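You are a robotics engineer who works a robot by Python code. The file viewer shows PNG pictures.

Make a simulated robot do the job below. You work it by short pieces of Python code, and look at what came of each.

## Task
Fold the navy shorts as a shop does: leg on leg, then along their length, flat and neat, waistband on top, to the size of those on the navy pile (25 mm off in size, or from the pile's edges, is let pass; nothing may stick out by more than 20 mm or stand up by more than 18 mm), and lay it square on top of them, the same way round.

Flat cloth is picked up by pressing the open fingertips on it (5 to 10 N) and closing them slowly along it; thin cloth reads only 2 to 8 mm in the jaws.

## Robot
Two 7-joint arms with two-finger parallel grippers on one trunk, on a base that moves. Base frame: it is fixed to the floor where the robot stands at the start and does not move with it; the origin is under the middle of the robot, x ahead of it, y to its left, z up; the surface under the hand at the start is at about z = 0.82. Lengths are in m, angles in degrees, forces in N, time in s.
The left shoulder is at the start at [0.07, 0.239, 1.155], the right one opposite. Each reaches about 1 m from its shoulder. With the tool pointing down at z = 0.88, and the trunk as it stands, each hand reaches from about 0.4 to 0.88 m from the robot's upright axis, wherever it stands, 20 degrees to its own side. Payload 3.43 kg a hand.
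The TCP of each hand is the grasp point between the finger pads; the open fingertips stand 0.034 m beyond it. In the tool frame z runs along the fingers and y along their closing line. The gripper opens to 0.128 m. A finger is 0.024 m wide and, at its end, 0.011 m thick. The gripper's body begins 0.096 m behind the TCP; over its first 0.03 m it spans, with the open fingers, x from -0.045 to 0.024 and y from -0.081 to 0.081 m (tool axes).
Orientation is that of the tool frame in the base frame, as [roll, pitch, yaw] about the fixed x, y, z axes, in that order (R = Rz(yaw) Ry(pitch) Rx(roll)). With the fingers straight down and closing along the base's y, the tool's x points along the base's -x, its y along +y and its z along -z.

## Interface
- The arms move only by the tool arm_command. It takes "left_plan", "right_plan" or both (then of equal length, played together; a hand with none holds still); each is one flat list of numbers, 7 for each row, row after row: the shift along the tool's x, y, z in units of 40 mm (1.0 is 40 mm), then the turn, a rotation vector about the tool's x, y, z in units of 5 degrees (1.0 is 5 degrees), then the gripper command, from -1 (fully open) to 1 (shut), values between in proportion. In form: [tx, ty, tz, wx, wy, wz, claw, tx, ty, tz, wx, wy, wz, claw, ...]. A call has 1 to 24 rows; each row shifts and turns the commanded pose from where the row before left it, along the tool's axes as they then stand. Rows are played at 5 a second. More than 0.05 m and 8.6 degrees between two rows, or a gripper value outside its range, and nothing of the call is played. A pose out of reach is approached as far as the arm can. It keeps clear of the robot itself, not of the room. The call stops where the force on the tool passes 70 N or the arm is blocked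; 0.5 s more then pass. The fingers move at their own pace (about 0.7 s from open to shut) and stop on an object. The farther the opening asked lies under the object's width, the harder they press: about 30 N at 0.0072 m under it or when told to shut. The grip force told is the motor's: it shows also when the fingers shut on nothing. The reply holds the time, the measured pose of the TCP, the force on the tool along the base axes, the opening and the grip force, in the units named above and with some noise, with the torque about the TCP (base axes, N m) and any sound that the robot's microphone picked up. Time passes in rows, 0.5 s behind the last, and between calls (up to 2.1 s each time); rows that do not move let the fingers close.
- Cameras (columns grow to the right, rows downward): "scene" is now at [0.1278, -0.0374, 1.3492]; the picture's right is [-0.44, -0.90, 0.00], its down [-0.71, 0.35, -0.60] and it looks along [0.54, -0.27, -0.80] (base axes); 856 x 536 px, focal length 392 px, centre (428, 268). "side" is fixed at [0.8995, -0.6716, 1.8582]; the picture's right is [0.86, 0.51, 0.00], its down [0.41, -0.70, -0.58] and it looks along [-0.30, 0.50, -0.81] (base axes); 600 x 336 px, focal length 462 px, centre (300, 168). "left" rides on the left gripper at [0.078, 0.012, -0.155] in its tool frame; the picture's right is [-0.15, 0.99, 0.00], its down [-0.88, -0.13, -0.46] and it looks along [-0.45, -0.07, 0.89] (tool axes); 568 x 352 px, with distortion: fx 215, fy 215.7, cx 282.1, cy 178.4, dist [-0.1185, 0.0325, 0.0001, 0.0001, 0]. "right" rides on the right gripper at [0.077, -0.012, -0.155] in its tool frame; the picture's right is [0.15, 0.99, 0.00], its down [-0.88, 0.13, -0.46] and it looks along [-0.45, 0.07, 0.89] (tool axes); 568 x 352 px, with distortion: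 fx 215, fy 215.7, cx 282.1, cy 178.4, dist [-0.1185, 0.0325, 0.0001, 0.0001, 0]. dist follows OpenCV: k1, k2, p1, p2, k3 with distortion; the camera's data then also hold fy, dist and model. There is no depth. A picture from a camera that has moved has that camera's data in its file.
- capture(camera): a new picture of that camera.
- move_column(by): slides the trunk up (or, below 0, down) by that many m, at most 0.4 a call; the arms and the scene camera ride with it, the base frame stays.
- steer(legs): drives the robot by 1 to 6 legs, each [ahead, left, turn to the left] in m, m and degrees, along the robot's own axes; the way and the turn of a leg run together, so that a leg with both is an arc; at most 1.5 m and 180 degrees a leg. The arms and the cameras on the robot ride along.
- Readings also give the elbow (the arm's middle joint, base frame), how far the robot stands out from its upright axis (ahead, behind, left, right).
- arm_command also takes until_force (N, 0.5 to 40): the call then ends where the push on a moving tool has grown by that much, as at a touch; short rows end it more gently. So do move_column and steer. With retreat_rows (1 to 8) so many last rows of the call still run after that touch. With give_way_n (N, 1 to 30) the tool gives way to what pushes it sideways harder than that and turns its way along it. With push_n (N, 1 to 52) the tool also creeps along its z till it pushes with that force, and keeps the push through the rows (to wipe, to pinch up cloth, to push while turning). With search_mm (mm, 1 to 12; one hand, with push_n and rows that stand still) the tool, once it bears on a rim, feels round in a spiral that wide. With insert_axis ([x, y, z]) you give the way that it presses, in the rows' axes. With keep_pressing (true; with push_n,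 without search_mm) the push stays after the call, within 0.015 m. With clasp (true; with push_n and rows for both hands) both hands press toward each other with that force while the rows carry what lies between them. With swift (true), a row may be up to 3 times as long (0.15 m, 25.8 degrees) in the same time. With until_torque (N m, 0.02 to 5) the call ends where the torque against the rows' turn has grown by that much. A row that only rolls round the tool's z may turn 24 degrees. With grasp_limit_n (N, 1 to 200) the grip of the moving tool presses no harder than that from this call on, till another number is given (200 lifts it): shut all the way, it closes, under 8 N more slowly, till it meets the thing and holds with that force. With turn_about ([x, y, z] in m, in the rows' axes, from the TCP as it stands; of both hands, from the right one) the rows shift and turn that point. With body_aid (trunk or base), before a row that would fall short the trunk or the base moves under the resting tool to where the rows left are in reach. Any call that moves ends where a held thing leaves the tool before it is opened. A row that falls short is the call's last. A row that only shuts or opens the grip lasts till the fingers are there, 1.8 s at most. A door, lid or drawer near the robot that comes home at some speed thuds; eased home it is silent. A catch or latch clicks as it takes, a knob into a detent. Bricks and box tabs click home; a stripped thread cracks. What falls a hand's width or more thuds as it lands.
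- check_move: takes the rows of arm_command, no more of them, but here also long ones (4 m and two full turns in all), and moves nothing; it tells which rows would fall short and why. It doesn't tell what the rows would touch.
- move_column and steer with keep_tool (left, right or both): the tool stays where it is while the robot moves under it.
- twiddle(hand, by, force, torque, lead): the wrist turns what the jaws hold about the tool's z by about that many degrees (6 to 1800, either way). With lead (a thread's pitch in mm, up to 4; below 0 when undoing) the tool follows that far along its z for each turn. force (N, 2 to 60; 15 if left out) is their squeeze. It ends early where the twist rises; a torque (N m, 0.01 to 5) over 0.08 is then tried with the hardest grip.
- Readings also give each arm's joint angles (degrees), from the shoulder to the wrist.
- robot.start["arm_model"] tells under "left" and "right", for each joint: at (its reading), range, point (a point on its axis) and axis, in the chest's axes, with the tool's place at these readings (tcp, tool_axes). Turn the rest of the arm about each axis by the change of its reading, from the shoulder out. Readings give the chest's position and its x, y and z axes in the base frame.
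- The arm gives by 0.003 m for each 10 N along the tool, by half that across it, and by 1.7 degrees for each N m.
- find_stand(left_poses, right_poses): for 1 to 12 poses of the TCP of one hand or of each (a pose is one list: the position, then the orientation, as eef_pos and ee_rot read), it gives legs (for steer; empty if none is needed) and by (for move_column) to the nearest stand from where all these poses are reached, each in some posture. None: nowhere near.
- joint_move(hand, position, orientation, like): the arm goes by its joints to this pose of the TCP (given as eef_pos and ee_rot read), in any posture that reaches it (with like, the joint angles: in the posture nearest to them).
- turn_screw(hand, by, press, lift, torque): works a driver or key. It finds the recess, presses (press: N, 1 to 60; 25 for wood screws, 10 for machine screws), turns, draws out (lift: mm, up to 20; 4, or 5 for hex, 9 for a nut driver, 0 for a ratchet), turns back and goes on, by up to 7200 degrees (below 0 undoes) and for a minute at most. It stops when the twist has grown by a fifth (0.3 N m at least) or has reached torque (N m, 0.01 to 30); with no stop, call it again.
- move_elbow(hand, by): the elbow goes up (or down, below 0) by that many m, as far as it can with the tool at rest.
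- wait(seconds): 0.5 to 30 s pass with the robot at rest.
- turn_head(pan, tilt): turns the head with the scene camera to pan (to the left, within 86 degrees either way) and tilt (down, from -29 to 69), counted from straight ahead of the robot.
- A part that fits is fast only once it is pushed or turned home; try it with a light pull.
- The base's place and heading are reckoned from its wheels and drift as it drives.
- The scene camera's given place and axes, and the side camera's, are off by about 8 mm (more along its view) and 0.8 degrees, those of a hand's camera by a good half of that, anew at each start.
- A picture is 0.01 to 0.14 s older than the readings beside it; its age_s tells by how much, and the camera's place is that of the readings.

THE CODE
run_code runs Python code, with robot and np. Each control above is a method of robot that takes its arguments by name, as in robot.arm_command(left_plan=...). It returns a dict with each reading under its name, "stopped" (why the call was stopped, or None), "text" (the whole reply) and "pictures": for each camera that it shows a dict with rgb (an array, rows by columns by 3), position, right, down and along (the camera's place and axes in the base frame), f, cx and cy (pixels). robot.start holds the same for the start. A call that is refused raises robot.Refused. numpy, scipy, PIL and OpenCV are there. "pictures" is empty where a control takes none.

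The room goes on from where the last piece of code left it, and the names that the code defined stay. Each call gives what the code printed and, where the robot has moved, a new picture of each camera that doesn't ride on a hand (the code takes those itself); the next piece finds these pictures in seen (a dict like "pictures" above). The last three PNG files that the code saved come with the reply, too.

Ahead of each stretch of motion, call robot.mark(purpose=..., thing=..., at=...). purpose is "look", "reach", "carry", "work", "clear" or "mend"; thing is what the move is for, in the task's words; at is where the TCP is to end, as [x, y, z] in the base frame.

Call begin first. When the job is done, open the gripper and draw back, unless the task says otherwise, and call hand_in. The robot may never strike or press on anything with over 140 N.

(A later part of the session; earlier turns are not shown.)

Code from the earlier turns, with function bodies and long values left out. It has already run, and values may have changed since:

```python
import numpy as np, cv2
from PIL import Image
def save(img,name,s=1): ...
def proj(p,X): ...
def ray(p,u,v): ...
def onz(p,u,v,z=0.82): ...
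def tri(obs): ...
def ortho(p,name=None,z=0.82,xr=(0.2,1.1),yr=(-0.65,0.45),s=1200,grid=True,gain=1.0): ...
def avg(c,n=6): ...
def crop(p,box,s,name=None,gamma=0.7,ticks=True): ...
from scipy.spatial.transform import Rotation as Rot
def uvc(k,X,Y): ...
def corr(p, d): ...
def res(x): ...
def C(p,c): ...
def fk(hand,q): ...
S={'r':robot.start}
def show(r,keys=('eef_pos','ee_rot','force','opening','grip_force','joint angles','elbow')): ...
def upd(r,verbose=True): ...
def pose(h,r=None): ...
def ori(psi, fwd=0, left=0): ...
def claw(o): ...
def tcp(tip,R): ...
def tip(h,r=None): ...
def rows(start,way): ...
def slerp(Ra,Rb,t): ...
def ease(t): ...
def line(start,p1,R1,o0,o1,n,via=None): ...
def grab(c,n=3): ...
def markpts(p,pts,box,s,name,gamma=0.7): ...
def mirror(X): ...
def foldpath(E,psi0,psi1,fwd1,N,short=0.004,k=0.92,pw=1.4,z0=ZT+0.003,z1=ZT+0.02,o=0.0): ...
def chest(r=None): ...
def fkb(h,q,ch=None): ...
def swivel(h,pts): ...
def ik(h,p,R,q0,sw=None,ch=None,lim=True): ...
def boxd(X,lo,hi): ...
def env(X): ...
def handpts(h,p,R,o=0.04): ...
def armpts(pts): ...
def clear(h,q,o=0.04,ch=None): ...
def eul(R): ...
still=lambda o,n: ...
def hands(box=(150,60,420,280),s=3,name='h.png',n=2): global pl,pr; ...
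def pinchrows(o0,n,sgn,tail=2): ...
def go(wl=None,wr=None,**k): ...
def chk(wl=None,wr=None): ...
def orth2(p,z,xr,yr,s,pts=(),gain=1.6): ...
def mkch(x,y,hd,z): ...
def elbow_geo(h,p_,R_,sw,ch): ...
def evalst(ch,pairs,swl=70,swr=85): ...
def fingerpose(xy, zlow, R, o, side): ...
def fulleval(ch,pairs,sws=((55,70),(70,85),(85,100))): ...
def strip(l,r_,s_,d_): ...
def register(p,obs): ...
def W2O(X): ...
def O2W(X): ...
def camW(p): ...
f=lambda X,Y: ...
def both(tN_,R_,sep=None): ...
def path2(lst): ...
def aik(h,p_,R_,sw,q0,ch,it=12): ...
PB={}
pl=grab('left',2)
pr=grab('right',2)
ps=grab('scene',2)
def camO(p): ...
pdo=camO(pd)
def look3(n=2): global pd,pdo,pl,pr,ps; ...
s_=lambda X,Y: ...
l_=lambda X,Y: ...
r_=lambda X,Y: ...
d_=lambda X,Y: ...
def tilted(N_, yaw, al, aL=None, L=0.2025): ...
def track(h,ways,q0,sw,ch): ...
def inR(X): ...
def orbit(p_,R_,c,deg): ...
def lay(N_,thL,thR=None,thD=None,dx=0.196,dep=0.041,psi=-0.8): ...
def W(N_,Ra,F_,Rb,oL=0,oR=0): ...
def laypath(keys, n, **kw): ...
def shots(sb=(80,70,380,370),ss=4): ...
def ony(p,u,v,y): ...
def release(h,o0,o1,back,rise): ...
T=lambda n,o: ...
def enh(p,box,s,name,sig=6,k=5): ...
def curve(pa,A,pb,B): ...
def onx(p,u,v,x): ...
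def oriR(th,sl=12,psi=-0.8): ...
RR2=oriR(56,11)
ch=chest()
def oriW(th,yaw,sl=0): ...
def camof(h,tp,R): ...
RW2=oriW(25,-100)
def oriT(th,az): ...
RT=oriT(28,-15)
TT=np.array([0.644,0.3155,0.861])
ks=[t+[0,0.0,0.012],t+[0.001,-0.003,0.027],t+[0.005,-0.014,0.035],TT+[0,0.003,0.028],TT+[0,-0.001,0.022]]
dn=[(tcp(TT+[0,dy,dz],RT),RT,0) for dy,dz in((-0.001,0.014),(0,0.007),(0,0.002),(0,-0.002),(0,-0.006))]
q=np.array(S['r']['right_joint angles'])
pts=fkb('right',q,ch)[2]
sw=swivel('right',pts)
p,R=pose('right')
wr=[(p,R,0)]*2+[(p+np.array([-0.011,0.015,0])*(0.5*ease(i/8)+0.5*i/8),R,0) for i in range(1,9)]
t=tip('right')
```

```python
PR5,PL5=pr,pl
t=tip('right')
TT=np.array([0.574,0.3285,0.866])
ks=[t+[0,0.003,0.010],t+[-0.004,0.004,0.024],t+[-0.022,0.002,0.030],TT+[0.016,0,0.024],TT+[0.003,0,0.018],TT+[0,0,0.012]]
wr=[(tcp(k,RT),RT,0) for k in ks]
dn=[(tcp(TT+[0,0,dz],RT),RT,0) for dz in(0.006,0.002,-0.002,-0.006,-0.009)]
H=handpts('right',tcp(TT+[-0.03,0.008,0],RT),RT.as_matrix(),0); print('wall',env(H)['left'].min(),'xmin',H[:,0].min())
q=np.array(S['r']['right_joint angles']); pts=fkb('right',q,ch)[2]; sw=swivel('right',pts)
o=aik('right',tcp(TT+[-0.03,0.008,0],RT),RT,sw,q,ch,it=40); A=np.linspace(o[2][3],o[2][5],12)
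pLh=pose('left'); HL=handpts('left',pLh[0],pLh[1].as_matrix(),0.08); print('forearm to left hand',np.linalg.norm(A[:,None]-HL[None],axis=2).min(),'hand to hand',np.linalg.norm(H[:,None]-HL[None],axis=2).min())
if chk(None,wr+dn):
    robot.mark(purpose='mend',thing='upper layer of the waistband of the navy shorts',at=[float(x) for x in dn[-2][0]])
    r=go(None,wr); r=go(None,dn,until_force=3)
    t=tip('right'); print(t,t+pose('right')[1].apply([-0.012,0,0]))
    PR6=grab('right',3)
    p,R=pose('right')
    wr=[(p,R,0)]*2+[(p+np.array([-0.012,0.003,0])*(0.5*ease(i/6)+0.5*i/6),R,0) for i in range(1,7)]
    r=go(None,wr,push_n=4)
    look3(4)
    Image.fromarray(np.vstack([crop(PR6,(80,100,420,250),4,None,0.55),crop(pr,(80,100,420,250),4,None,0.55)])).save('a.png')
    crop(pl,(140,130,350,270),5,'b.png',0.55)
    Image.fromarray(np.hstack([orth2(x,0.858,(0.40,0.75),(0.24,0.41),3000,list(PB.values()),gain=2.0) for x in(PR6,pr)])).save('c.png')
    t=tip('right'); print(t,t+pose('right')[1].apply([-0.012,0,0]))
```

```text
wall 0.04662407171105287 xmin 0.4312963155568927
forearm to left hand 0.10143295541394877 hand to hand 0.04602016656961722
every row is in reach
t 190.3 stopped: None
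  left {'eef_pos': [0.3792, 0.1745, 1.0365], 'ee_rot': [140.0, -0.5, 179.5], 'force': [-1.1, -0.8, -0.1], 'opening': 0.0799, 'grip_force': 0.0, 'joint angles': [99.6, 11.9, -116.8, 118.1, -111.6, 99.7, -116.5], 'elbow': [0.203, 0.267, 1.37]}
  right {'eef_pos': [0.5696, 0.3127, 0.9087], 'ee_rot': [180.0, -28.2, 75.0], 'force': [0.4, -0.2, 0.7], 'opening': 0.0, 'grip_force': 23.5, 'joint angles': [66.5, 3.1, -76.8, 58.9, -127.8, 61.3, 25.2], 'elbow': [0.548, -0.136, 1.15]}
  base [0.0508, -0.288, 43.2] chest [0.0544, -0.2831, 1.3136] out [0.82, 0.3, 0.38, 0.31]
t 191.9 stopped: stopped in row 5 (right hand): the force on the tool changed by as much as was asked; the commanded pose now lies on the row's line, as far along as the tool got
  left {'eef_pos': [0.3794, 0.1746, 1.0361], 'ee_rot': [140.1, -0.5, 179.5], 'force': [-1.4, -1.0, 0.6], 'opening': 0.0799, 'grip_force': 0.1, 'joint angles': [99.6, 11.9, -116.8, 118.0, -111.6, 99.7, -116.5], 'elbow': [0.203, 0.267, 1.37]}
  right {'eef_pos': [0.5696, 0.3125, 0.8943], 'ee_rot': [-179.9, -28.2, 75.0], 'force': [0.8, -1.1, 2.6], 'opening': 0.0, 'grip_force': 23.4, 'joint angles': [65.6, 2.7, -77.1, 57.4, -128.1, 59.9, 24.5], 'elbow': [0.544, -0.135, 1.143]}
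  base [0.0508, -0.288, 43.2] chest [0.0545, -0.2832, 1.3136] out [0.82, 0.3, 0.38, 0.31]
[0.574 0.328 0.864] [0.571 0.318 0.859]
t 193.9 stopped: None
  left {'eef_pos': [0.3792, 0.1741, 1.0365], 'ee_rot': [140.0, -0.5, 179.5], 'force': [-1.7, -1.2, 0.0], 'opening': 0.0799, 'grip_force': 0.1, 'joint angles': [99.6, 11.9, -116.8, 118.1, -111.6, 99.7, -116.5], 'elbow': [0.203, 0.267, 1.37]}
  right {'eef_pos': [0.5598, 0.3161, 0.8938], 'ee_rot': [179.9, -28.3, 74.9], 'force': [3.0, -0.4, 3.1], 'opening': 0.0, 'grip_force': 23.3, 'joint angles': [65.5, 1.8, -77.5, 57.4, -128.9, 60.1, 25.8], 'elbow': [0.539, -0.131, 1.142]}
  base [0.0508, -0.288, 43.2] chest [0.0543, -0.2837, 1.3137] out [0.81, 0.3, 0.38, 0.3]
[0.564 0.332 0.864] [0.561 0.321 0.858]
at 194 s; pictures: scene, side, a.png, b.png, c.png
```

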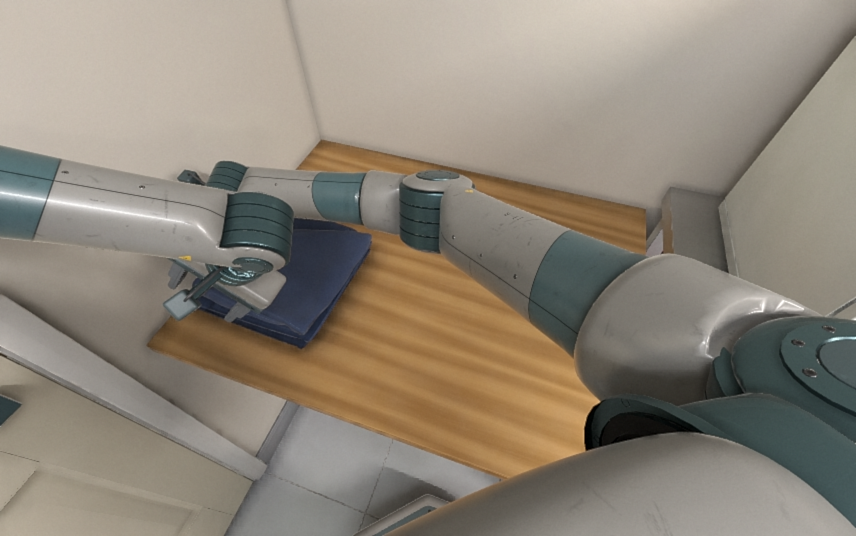

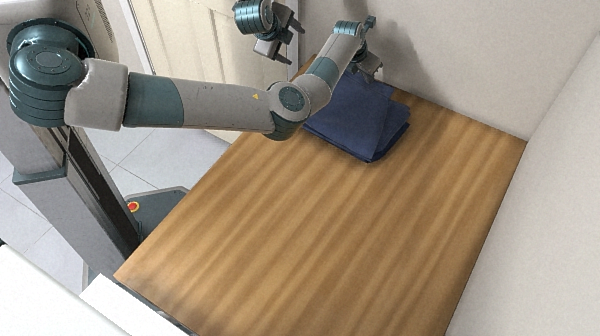

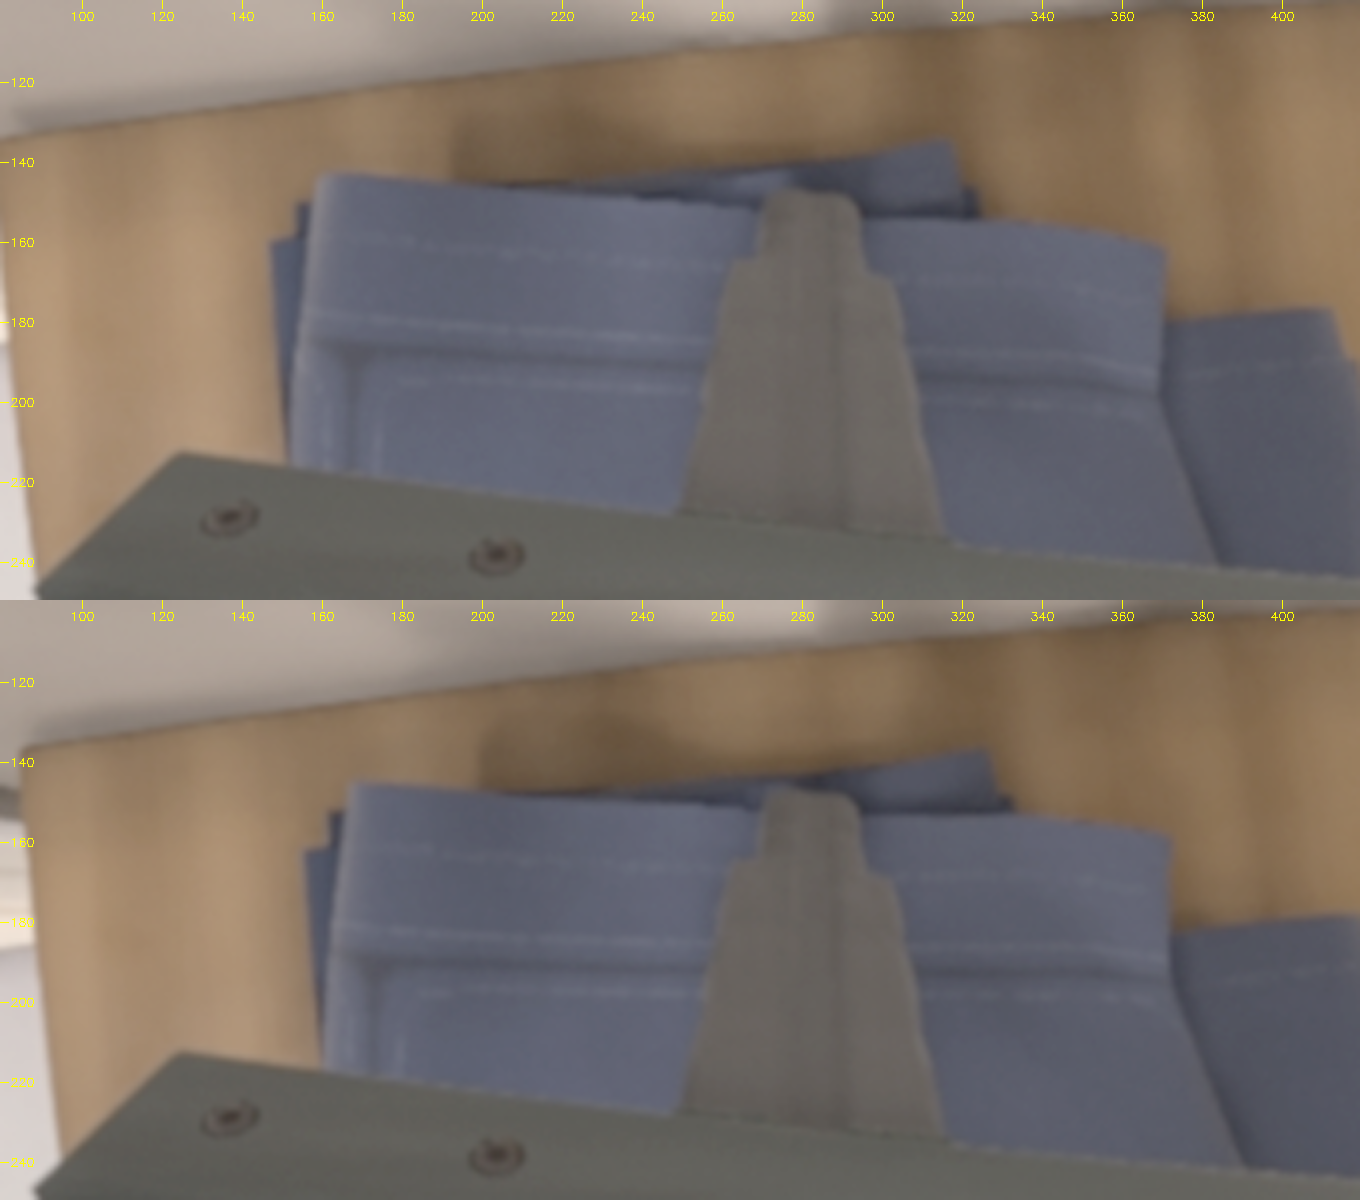

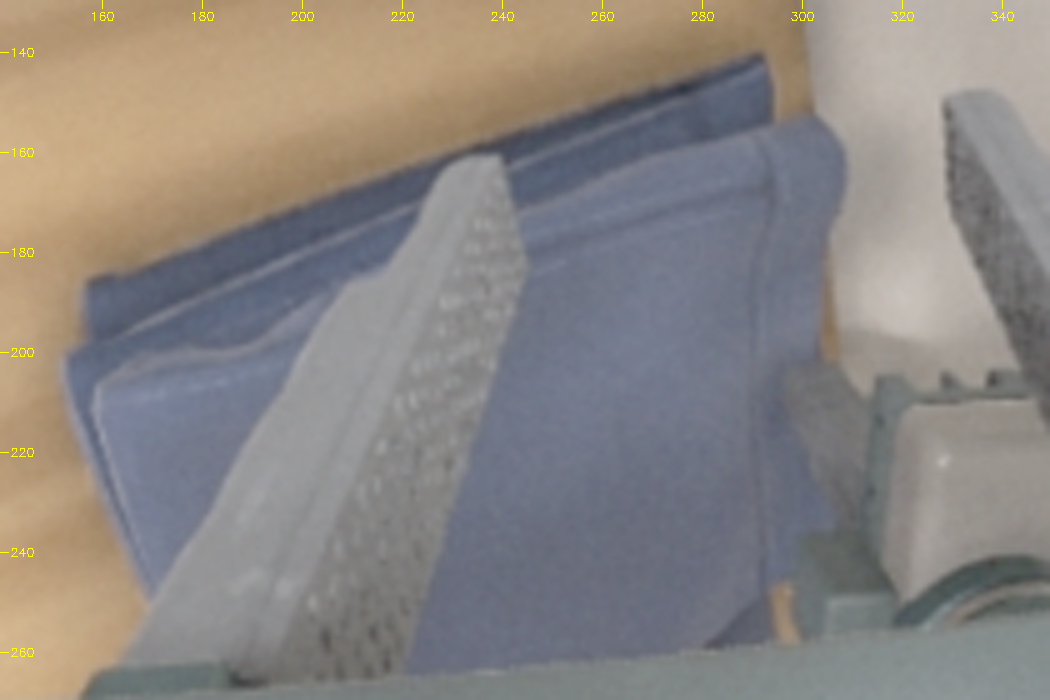

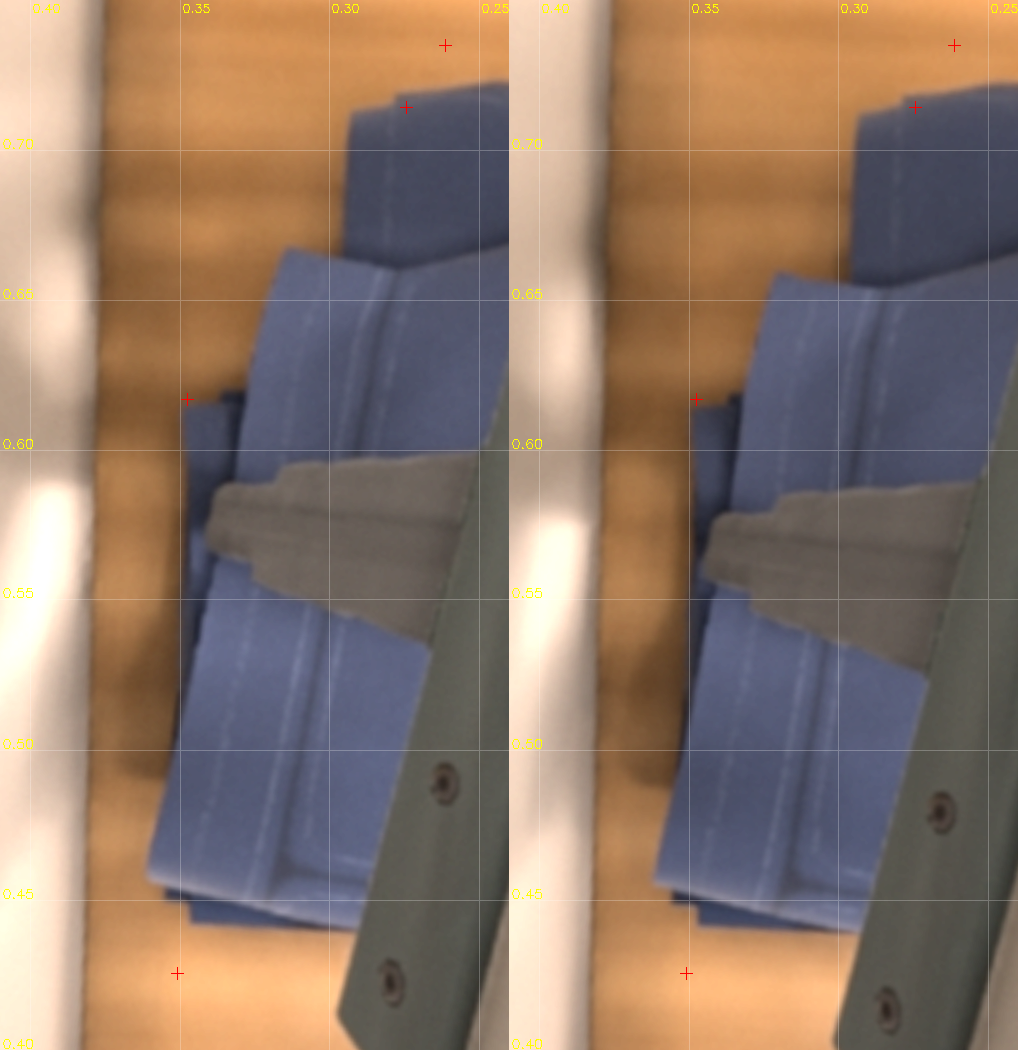

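```python
p,R=pose('right')
wr=[(p+np.array([-0.019,0.007,0])*(0.4*ease(i/8)+0.6*i/8),R,0) for i in range(1,9)]
robot.mark(purpose='mend',thing='upper layer of the waistband of the navy shorts',at=[float(x) for x in wr[-1][0]])
r=go(None,wr,push_n=4)
look3(5)
crop(pr,(100,100,440,250),4,'a.png',0.55)
crop(pl,(140,130,350,270),5,'b.png',0.55)
Image.fromarray(orth2(pr,0.858,(0.40,0.75),(0.24,0.41),3000,list(PB.values()),gain=2.0)).save('c.png')
t=tip('right'); print(t,t+pose('right')[1].apply([-0.012,0,0]))
```

```text
t 195.9 stopped: None
  left {'eef_pos': [0.3791, 0.1742, 1.0366], 'ee_rot': [140.0, -0.5, 179.5], 'force': [-1.7, -1.2, 0.0], 'opening': 0.0799, 'grip_force': 0.0, 'joint angles': [99.6, 11.9, -116.8, 118.1, -111.6, 99.7, -116.5], 'elbow': [0.203, 0.267, 1.37]}
  right {'eef_pos': [0.5405, 0.3238, 0.8933], 'ee_rot': [179.9, -28.3, 74.9], 'force': [3.1, -0.8, 3.7], 'opening': 0.0, 'grip_force': 23.9, 'joint angles': [65.3, 0.3, -77.9, 57.5, -130.1, 60.5, 27.7], 'elbow': [0.53, -0.123, 1.141]}
  base [0.0508, -0.288, 43.2] chest [0.0542, -0.2837, 1.3137] out [0.8, 0.3, 0.38, 0.3]
[0.545 0.339 0.863] [0.542 0.329 0.858]
at 196 s; pictures: scene, side, a.png, b.png, c.png
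```

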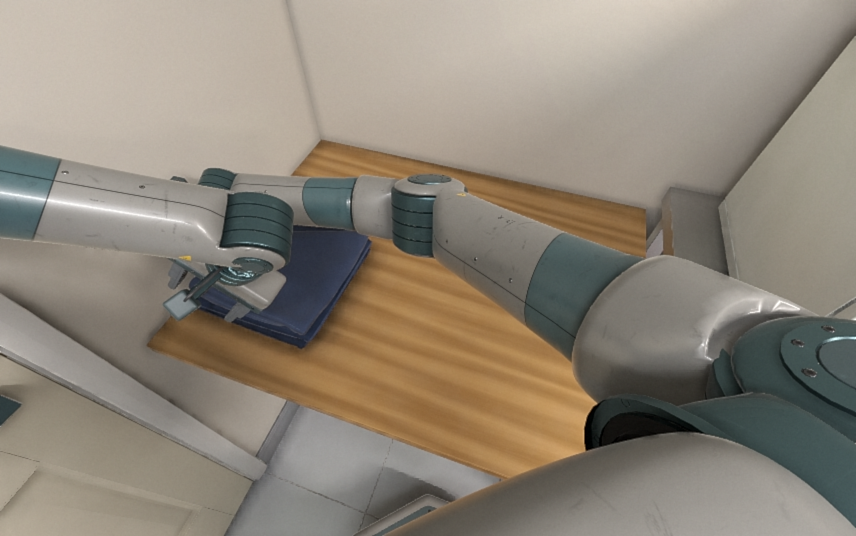

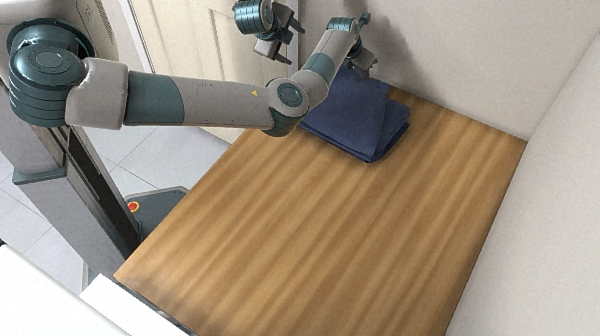

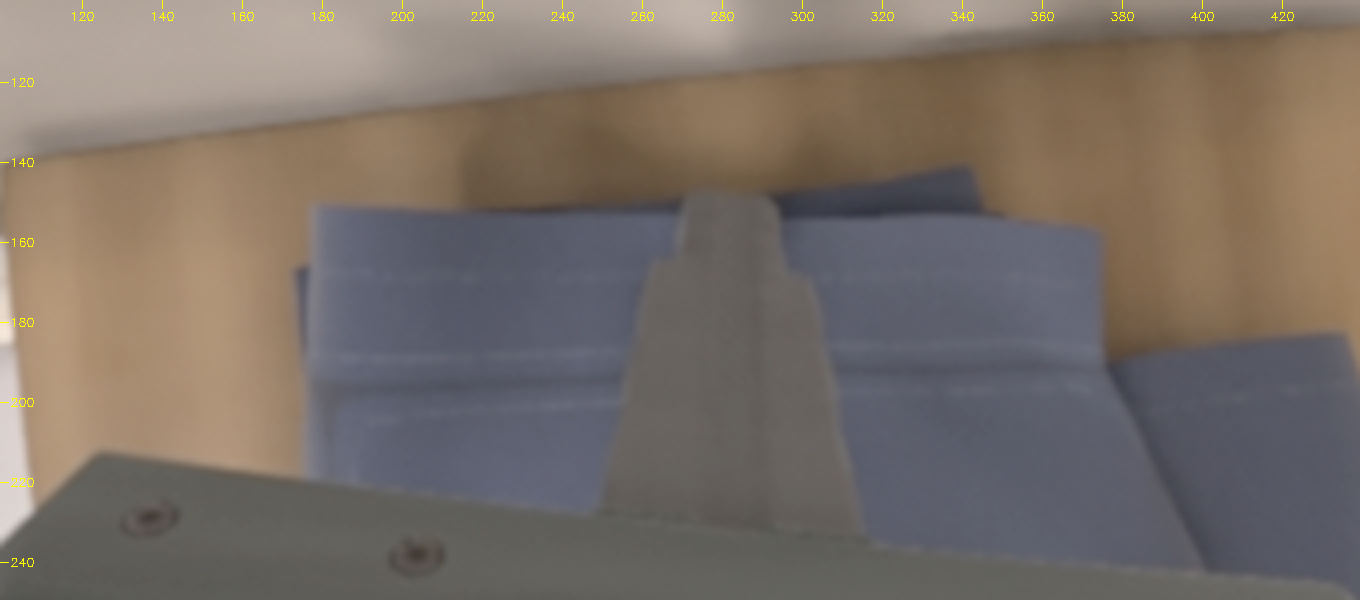

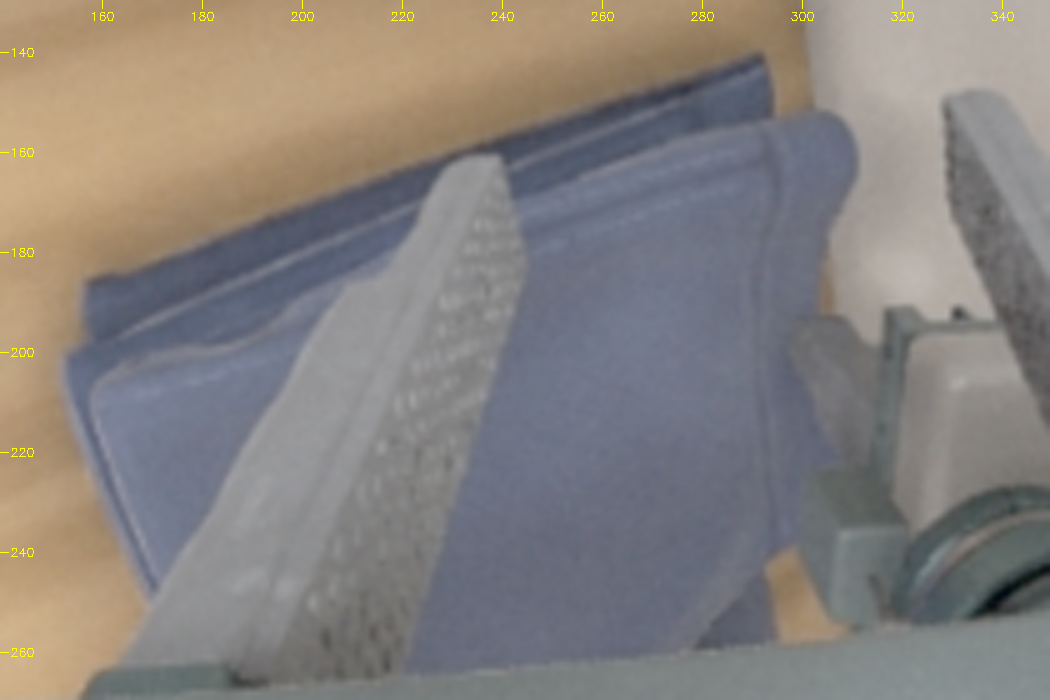

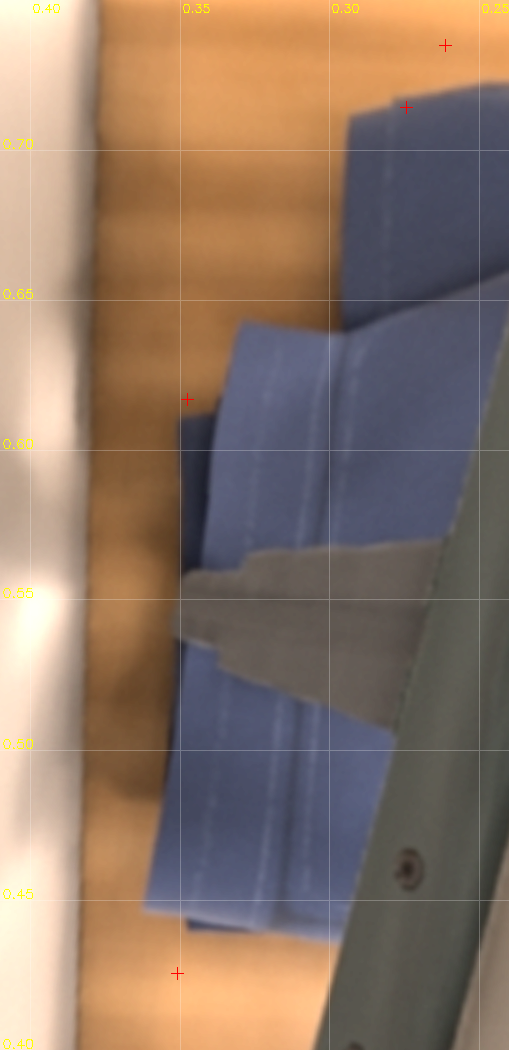

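```python
p,R=pose('right')
wr=[(p+np.array([-0.008,0.003,0])*(i/4),R,0) for i in range(1,5)]
robot.mark(purpose='mend',thing='upper layer of the waistband of the navy shorts',at=[float(x) for x in wr[-1][0]])
r=go(None,wr,push_n=4)
p,R=pose('right')
TR=np.array([0.675,0.035,0.955]); end=tcp(TR,RR2); n=15
# right: lift off, then swing back while turning and opening
P=np.array([p,p+[0,-0.005,0.10],(p+end)/2+[0.05,0.03,0.08],end]); wr=[]
for i in range(1,n+1):
    s=0.5*ease(i/n)+0.5*i/n; b=np.array([(1-s)**3,3*s*(1-s)**2,3*s*s*(1-s),s**3])
    sr=np.clip((i-1.5)/(n-1.5),0,1); sr=0.3*ease(sr)+0.7*sr
    wr.append((b@P,slerp(R,RR2,sr),0.08*np.clip((i-4)/(n-4),0,1)))
RL=ori(-0.8,0,42); TL=np.array([0.470,0.318,0.912])
pL=pose('left')
wl=[(pL[0],pL[1],0.08)]*5+line(pL,tcp(TL,RL),RL,0.08,0.0,10,via=(pL[0]+tcp(TL,RL))/2+[-0.02,0.03,0.01])
q=np.array(S['r']['right_joint angles']); pts=fkb('right',q,ch)[2]; sw=swivel('right',pts); ql=np.array(S['r']['left_joint angles']); swl=swivel('left',fkb('left',ql,ch)[2])
for (a,Ra,oa),(b,Rb,ob) in zip(wl,wr):
    o=aik('right',b,Rb,sw,q,ch,it=30); q=o[0]; A=np.linspace(o[2][3],o[2][5],12)
    ol=aik('left',a,Ra,swl,ql,ch,it=30); ql=ol[0]
    HL=handpts('left',a,Ra.as_matrix(),oa); H=handpts('right',b,Rb.as_matrix(),ob); AL=np.linspace(ol[2][3],ol[2][5],8)
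    print(np.round(b,3),'wall',round(env(H)['left'].min(),3),'zmin',round(H[:,2].min(),3),round(HL[:,2].min(),3),'hh',round(np.linalg.norm(H[:,None]-HL[None],axis=2).min(),3),'fa',round(np.linalg.norm(A[:,None]-HL[None],axis=2).min(),3),'aa',round(np.linalg.norm(A[:,None]-AL[None],axis=2).min(),3),'Lelb',round(ol[2][3][1],3),'Relb',np.round(o[2][3],2))
chk(wl,wr)
```

```text
t 197.2 stopped: None
  left {'eef_pos': [0.3791, 0.1741, 1.0366], 'ee_rot': [140.0, -0.5, 179.5], 'force': [-1.7, -1.0, 0.1], 'opening': 0.0799, 'grip_force': 0.1, 'joint angles': [99.6, 11.9, -116.8, 118.1, -111.6, 99.7, -116.5], 'elbow': [0.203, 0.267, 1.37]}
  right {'eef_pos': [0.5327, 0.3269, 0.893], 'ee_rot': [179.9, -28.3, 75.0], 'force': [3.6, -1.4, 4.4], 'opening': 0.0, 'grip_force': 23.5, 'joint angles': [65.3, -0.5, -78.2, 57.4, -130.5, 60.7, 28.4], 'elbow': [0.526, -0.12, 1.141]}
  base [0.0508, -0.288, 43.2] chest [0.0542, -0.2838, 1.3137] out [0.8, 0.3, 0.38, 0.3]
[0.533 0.326 0.905] wall 0.042 zmin 0.869 0.978 hh 0.036 fa 0.094 aa 0.164 Lelb 0.268 Relb [ 0.53 -0.12  1.15]
[0.536 0.323 0.918] wall 0.045 zmin 0.883 0.978 hh 0.037 fa 0.09 aa 0.164 Lelb 0.268 Relb [ 0.54 -0.12  1.15]
[0.541 0.317 0.933] wall 0.051 zmin 0.897 0.978 hh 0.052 fa 0.09 aa 0.168 Lelb 0.268 Relb [ 0.55 -0.14  1.15]
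[0.549 0.307 0.948] wall 0.061 zmin 0.912 0.978 hh 0.066 fa 0.091 aa 0.174 Lelb 0.268 Relb [ 0.57 -0.16  1.15]
[0.56  0.292 0.961] wall 0.072 zmin 0.924 0.978 hh 0.073 fa 0.103 aa 0.181 Lelb 0.268 Relb [ 0.58 -0.18  1.15]
[0.574 0.273 0.973] wall 0.088 zmin 0.935 0.974 hh 0.069 fa 0.127 aa 0.183 Lelb 0.273 Relb [ 0.6  -0.21  1.14]
[0.589 0.25  0.982] wall 0.108 zmin 0.942 0.969 hh 0.06 fa 0.149 aa 0.186 Lelb 0.277 Relb [ 0.62 -0.24  1.14]
[0.607 0.222 0.988] wall 0.131 zmin 0.946 0.962 hh 0.079 fa 0.16 aa 0.194 Lelb 0.282 Relb [ 0.63 -0.28  1.13]
[0.623 0.191 0.992] wall 0.159 zmin 0.947 0.955 hh 0.095 fa 0.184 aa 0.218 Lelb 0.284 Relb [ 0.64 -0.32  1.13]
[0.639 0.157 0.993] wall 0.189 zmin 0.945 0.946 hh 0.09 fa 0.219 aa 0.251 Lelb 0.285 Relb [ 0.65 -0.36  1.12]
[0.653 0.123 0.991] wall 0.22 zmin 0.94 0.936 hh 0.121 fa 0.26 aa 0.289 Lelb 0.284 Relb [ 0.65 -0.4   1.11]
[0.664 0.089 0.988] wall 0.252 zmin 0.934 0.927 hh 0.167 fa 0.299 aa 0.327 Lelb 0.281 Relb [ 0.64 -0.44  1.11]
[0.673 0.057 0.983] wall 0.282 zmin 0.926 0.918 hh 0.173 fa 0.335 aa 0.361 Lelb 0.276 Relb [ 0.64 -0.47  1.1 ]
[0.678 0.03  0.978] wall 0.307 zmin 0.919 0.91 hh 0.165 fa 0.365 aa 0.39 Lelb 0.272 Relb [ 0.63 -0.49  1.1 ]
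[0.681 0.007 0.974] wall 0.327 zmin 0.911 0.905 hh 0.163 fa 0.388 aa 0.412 Lelb 0.267 Relb [ 0.62 -0.51  1.1 ]
every row is in reach
at 197 s; pictures: scene, side
```

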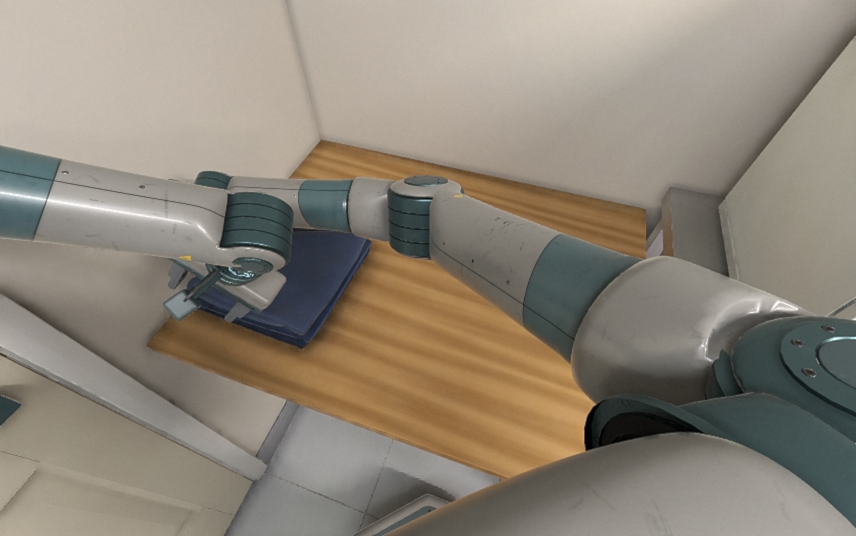

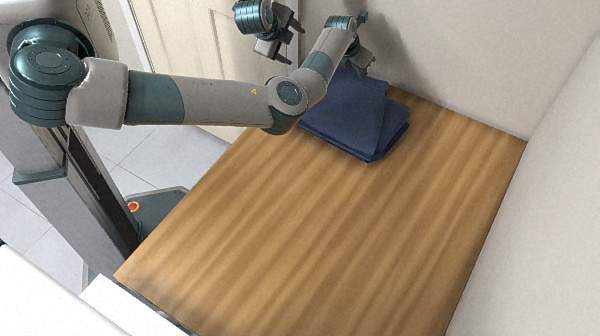

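```python
PR7=grab('right',4)
n=18; wr=[]
for i in range(1,n+1):
    s=0.5*ease(i/n)+0.5*i/n; b=np.array([(1-s)**3,3*s*(1-s)**2,3*s*s*(1-s),s**3])
    sr=np.clip((i-1.5)/(n-1.5),0,1); sr=0.25*ease(sr)+0.75*sr
    wr.append((b@P,slerp(R,RR2,sr),0.08*np.clip((i-5)/(n-5),0,1)))
wl=[(pL[0],pL[1],0.08)]*9+line(pL,tcp(TL,RL),RL,0.08,0.0,9,via=(pL[0]+tcp(TL,RL))/2+[-0.01,0.02,0.01])
rr=np.array(rows(pose('right'),wr)).reshape(-1,7); print(np.linalg.norm(rr[:,3:6],axis=1).max()*5,np.linalg.norm(rr[:,:3],axis=1).max()*0.04)
robot.mark(purpose='mend',thing='raised centre fold of the navy shorts',at=[float(x) for x in wl[-1][0]])
r=go(wl,wr)
look3(6)
crop(ps,(160,180,400,370),5,'a.png',0.5)
Image.fromarray(np.hstack([crop(pl,(160,80,360,280),4,gamma=.55),crop(pr,(180,0,380,200),4,gamma=.55)])).save('b.png')
im=np.hstack([orth2(pdo,0.862,(0.38,0.78),(0.03,0.41),2000,list(PB.values())),orth2(PR7,0.862,(0.38,0.78),(0.22,0.41),2000,list(PB.values()))])
Image.fromarray(im).save('c.png')
print(tip('left'),tip('right'))
```

```text
7.310871735452535 0.0309810506167333
t 202.8 stopped: None
  left {'eef_pos': [0.4707, 0.2943, 0.9374], 'ee_rot': [137.9, -0.8, 179.4], 'force': [-1.5, -1.4, 0.2], 'opening': 0.0, 'grip_force': 23.5, 'joint angles': [90.6, 10.0, -123.7, 87.7, -122.1, 84.4, -135.1], 'elbow': [0.214, 0.262, 1.3]}
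  right {'eef_pos': [0.6783, 0.0077, 0.9725], 'ee_rot': [123.8, -7.0, -171.4], 'force': [1.3, -0.7, -1.2], 'opening': 0.0799, 'grip_force': 0.0, 'joint angles': [68.6, 57.8, -92.5, 99.6, -66.4, 20.5, -127.5], 'elbow': [0.675, -0.502, 1.219]}
  base [0.0508, -0.288, 43.2] chest [0.0555, -0.2852, 1.3136] out [0.73, 0.3, 0.36, 0.66]
[0.471 0.317 0.912] [0.672 0.035 0.954]
at 203 s; pictures: scene, side, a.png, b.png, c.png
```

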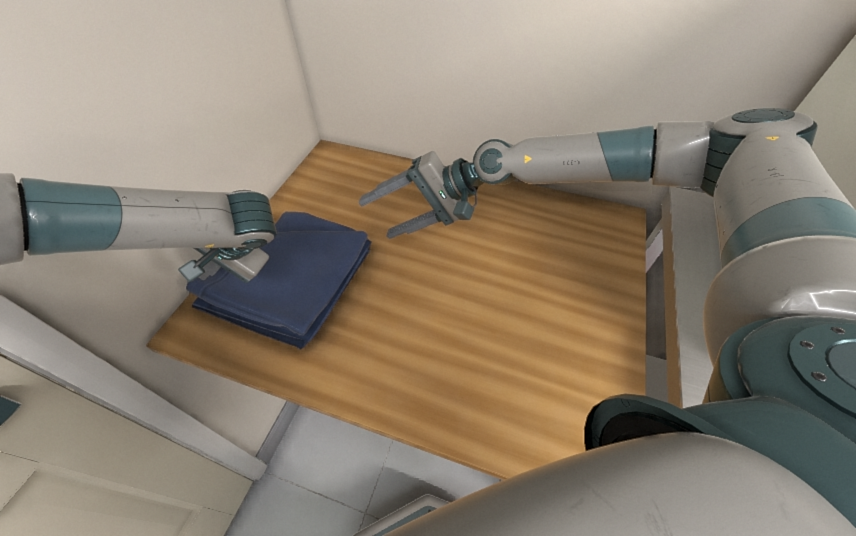

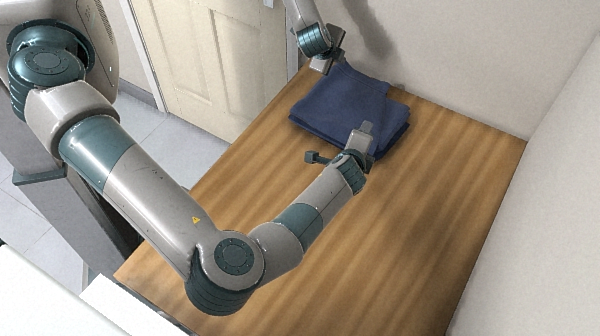

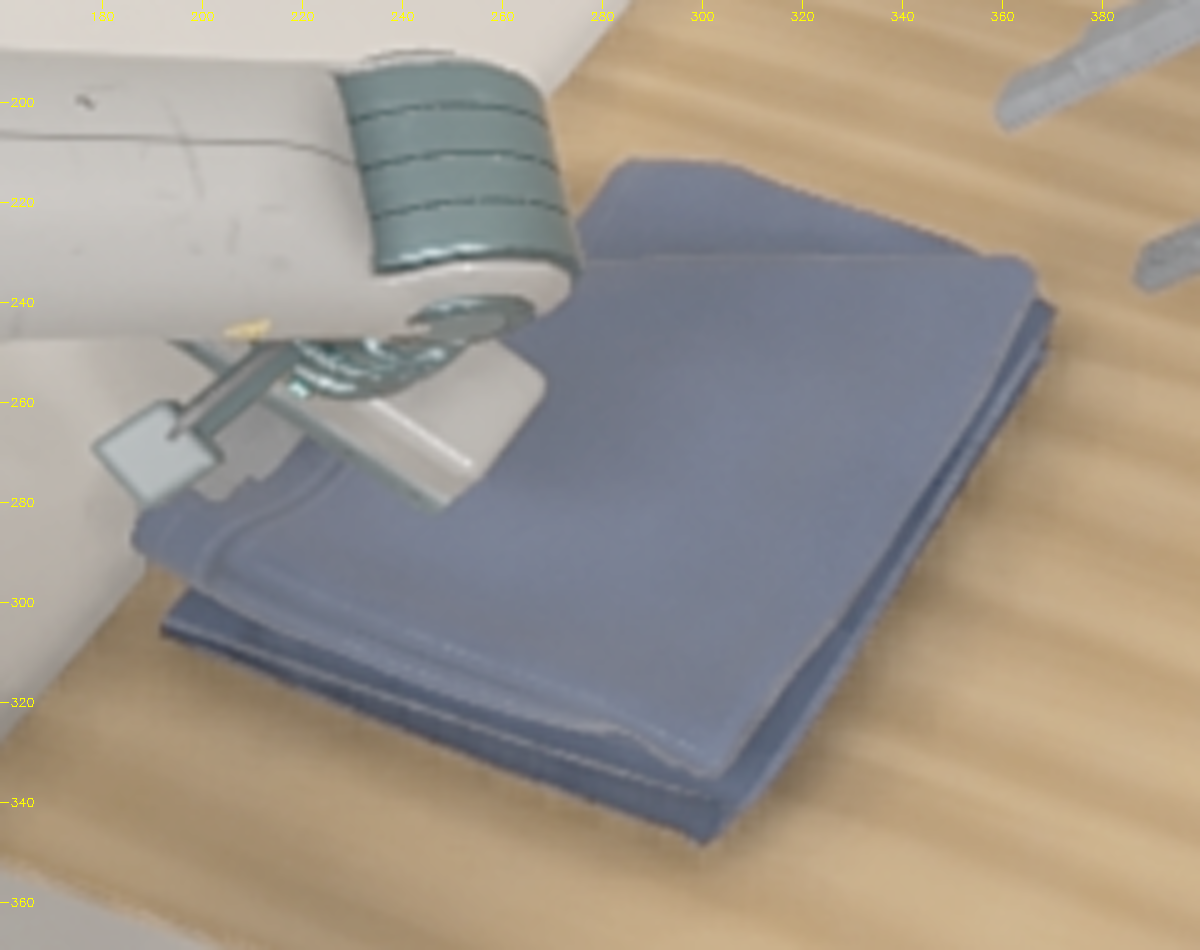

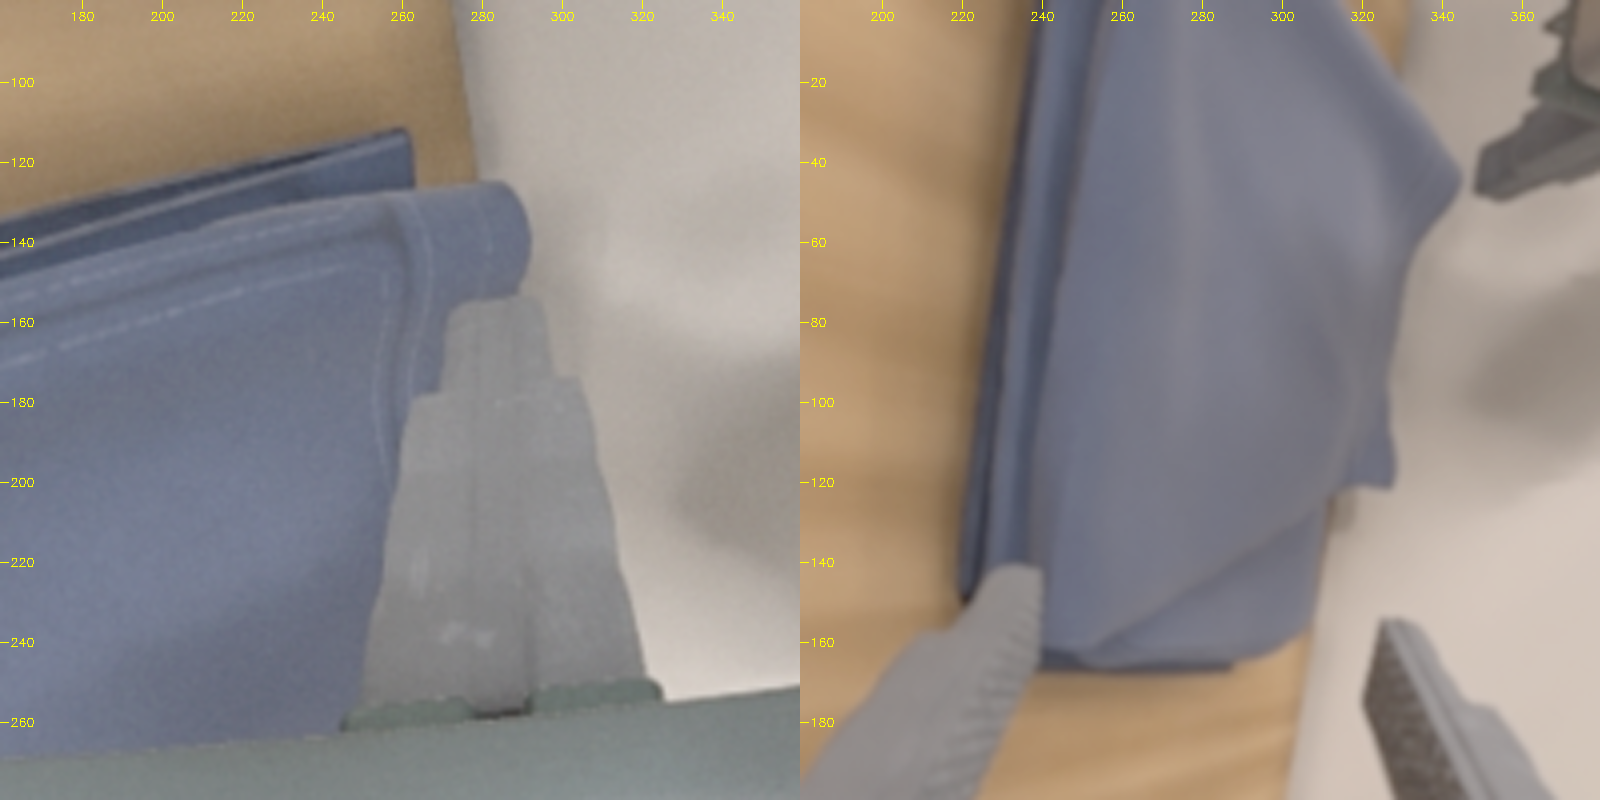

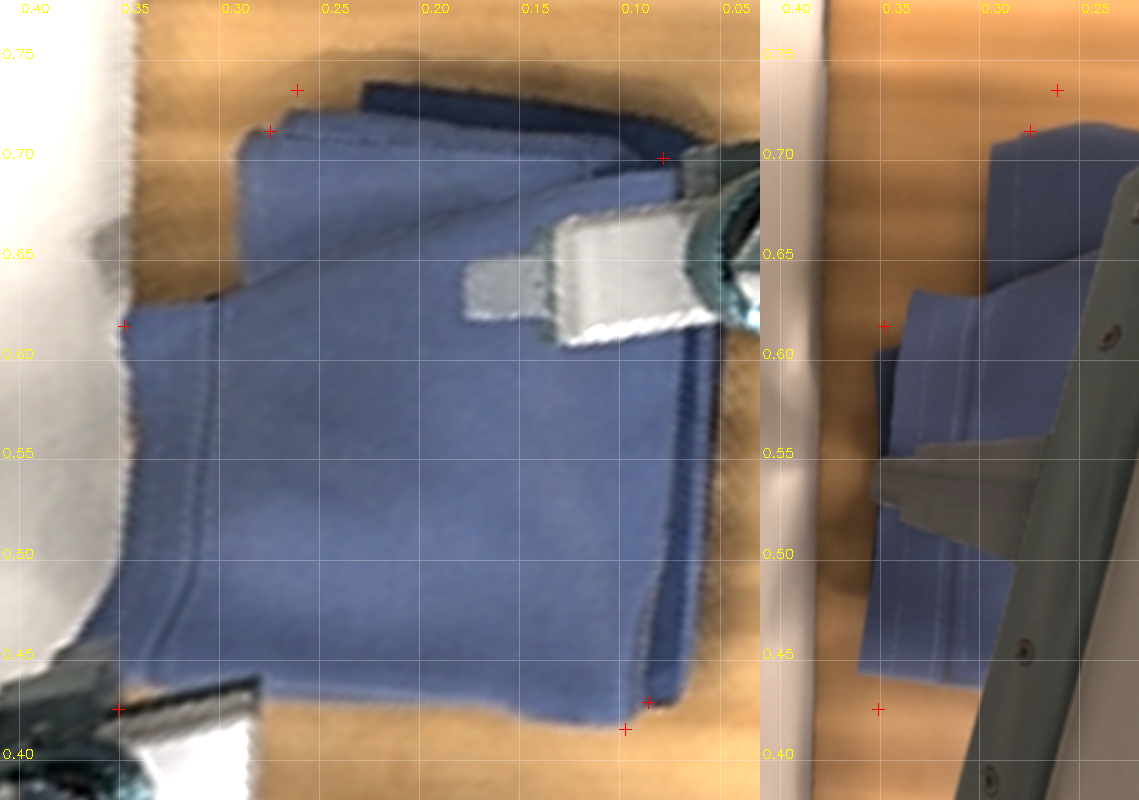

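```python
T('apex',[(pl,292,138),(pr,345,44)])
T('seam cross',[(pl,259,135),(ps,204,292)])
T('band nose',[(pl,284,125),(ps,186,288)])
T('pile near corner',[(pl,260,112),(ps,192,305.5)])
T('top corner',[(pr,328,121),(PR7,*proj(PR7,np.array([0.634,0.333,0.862])))])
print('tube silhouette'); 
for u,v in [(314,0),(325,15),(335,30),(345,44)]: print(onx(pr,u,v,0.445),onx(pr,u,v,0.455))
```

```text
apex [0.459 0.358 0.882] [array([-0.5, -0.3]), array([0.2, 0.2])]
seam cross [0.447 0.319 0.875] [array([-0.9,  2.2]), array([-1.3,  0.5])]
band nose [0.441 0.345 0.888] [array([ 0.5, -0.3]), array([0.3, 0.1])]
pile near corner [0.432 0.357 0.832] [array([-0.2,  0.2]), array([-0.2,  0. ])]
top corner [0.628 0.333 0.878] [array([-0.3, -0.9]), array([ 2.2, -0.8])]
tube silhouette
[0.445 0.197 0.878] [0.455 0.179 0.888]
[0.445 0.248 0.876] [0.455 0.228 0.886]
[0.445 0.314 0.871] [0.455 0.29  0.881]
[0.445 0.396 0.867] [0.455 0.367 0.878]
at 203 s; pictures: none, as the robot has not moved
```

```python
def pat(k_fast,k_slow,f=8):
    wl=[(tcp(np.array(k),RL),RL,0) for k in k_fast]; ws=[(tcp(np.array(k),RL),RL,0) for k in k_slow]
    robot.mark(purpose='work',thing='press the centre fold of the navy shorts flat',at=[float(x) for x in ws[-1][0]])
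    if wl: go(wl,None)
    return go(ws,None,until_force=f)
r=pat([],[(0.471,0.332,0.903),(0.469,0.342,0.893),(0.465,0.346,0.883),(0.460,0.346,0.874),(0.456,0.346,0.867),(0.455,0.346,0.862),(0.455,0.346,0.858)])
t=tip('left'); print(t)
PLa=grab('left',2)
r=pat([t+[0,-0.002,0.012],t+[0.003,-0.012,0.027],t+[0.006,-0.026,0.031],(0.461,0.311,0.892)],[(0.458,0.309,0.883),(0.454,0.309,0.875),(0.452,0.309,0.869),(0.451,0.309,0.864),(0.451,0.309,0.860)])
t=tip('left'); print(t)
look3(3)
Image.fromarray(np.hstack([crop(PLa,(160,80,360,280),4,gamma=.55),crop(pl,(160,80,360,280),4,gamma=.55)])).save('a.png')
crop(pr,(200,0,380,180),5,'b.png',.55)
```

```text
t 206.5 stopped: stopped in row 7 (left hand): the force on the tool changed by as much as was asked; the commanded pose now lies on the row's line, as far along as the tool got
  left {'eef_pos': [0.4565, 0.3234, 0.8897], 'ee_rot': [138.0, -0.1, 179.4], 'force': [-0.2, -1.4, 3.5], 'opening': 0.0, 'grip_force': 23.9, 'joint angles': [86.7, 11.9, -126.2, 84.3, -126.2, 79.4, -135.0], 'elbow': [0.201, 0.27, 1.27]}
  right {'eef_pos': [0.6787, 0.0083, 0.9727], 'ee_rot': [123.7, -7.0, -171.4], 'force': [1.6, -1.2, -0.5], 'opening': 0.0799, 'grip_force': 0.1, 'joint angles': [68.6, 57.7, -92.4, 99.4, -66.3, 20.6, -127.6], 'elbow': [0.675, -0.501, 1.219]}
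  base [0.0508, -0.2879, 43.2] chest [0.0556, -0.2852, 1.3135] out [0.74, 0.3, 0.38, 0.66]
[0.457 0.346 0.864]
t 207.9 stopped: None
  left {'eef_pos': [0.4599, 0.2883, 0.9165], 'ee_rot': [138.2, -0.6, 179.4], 'force': [-1.3, -0.8, -0.3], 'opening': 0.0, 'grip_force': 23.3, 'joint angles': [89.0, 10.2, -124.8, 88.8, -123.5, 83.8, -132.8], 'elbow': [0.213, 0.263, 1.288]}
  right {'eef_pos': [0.6785, 0.008, 0.9729], 'ee_rot': [123.8, -7.0, -171.4], 'force': [1.3, -0.9, -0.9], 'opening': 0.0799, 'grip_force': 0.0, 'joint angles': [68.6, 57.7, -92.4, 99.5, -66.3, 20.5, -127.6], 'elbow': [0.675, -0.502, 1.219]}
  base [0.0508, -0.288, 43.2] chest [0.0555, -0.2852, 1.3136] out [0.72, 0.3, 0.37, 0.66]
t 210.1 stopped: stopped in row 5 (left hand): the force on the tool changed by as much as was asked; the commanded pose now lies on the row's line, as far along as the tool got
  left {'eef_pos': [0.4519, 0.2861, 0.8903], 'ee_rot': [137.9, -0.4, 179.3], 'force': [-0.6, -1.9, 2.9], 'opening': 0.0, 'grip_force': 23.5, 'joint angles': [86.8, 10.0, -126.1, 88.3, -125.7, 82.9, -130.8], 'elbow': [0.212, 0.261, 1.271]}
  right {'eef_pos': [0.6787, 0.0081, 0.9728], 'ee_rot': [123.7, -7.0, -171.4], 'force': [1.1, -0.5, -0.8], 'opening': 0.0799, 'grip_force': 0.1, 'joint angles': [68.6, 57.7, -92.4, 99.4, -66.3, 20.6, -127.6], 'elbow': [0.675, -0.501, 1.219]}
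  base [0.0508, -0.288, 43.2] chest [0.0555, -0.2855, 1.3135] out [0.72, 0.3, 0.37, 0.66]
[0.452 0.309 0.865]
at 210 s; pictures: scene, side, a.png, b.png
```

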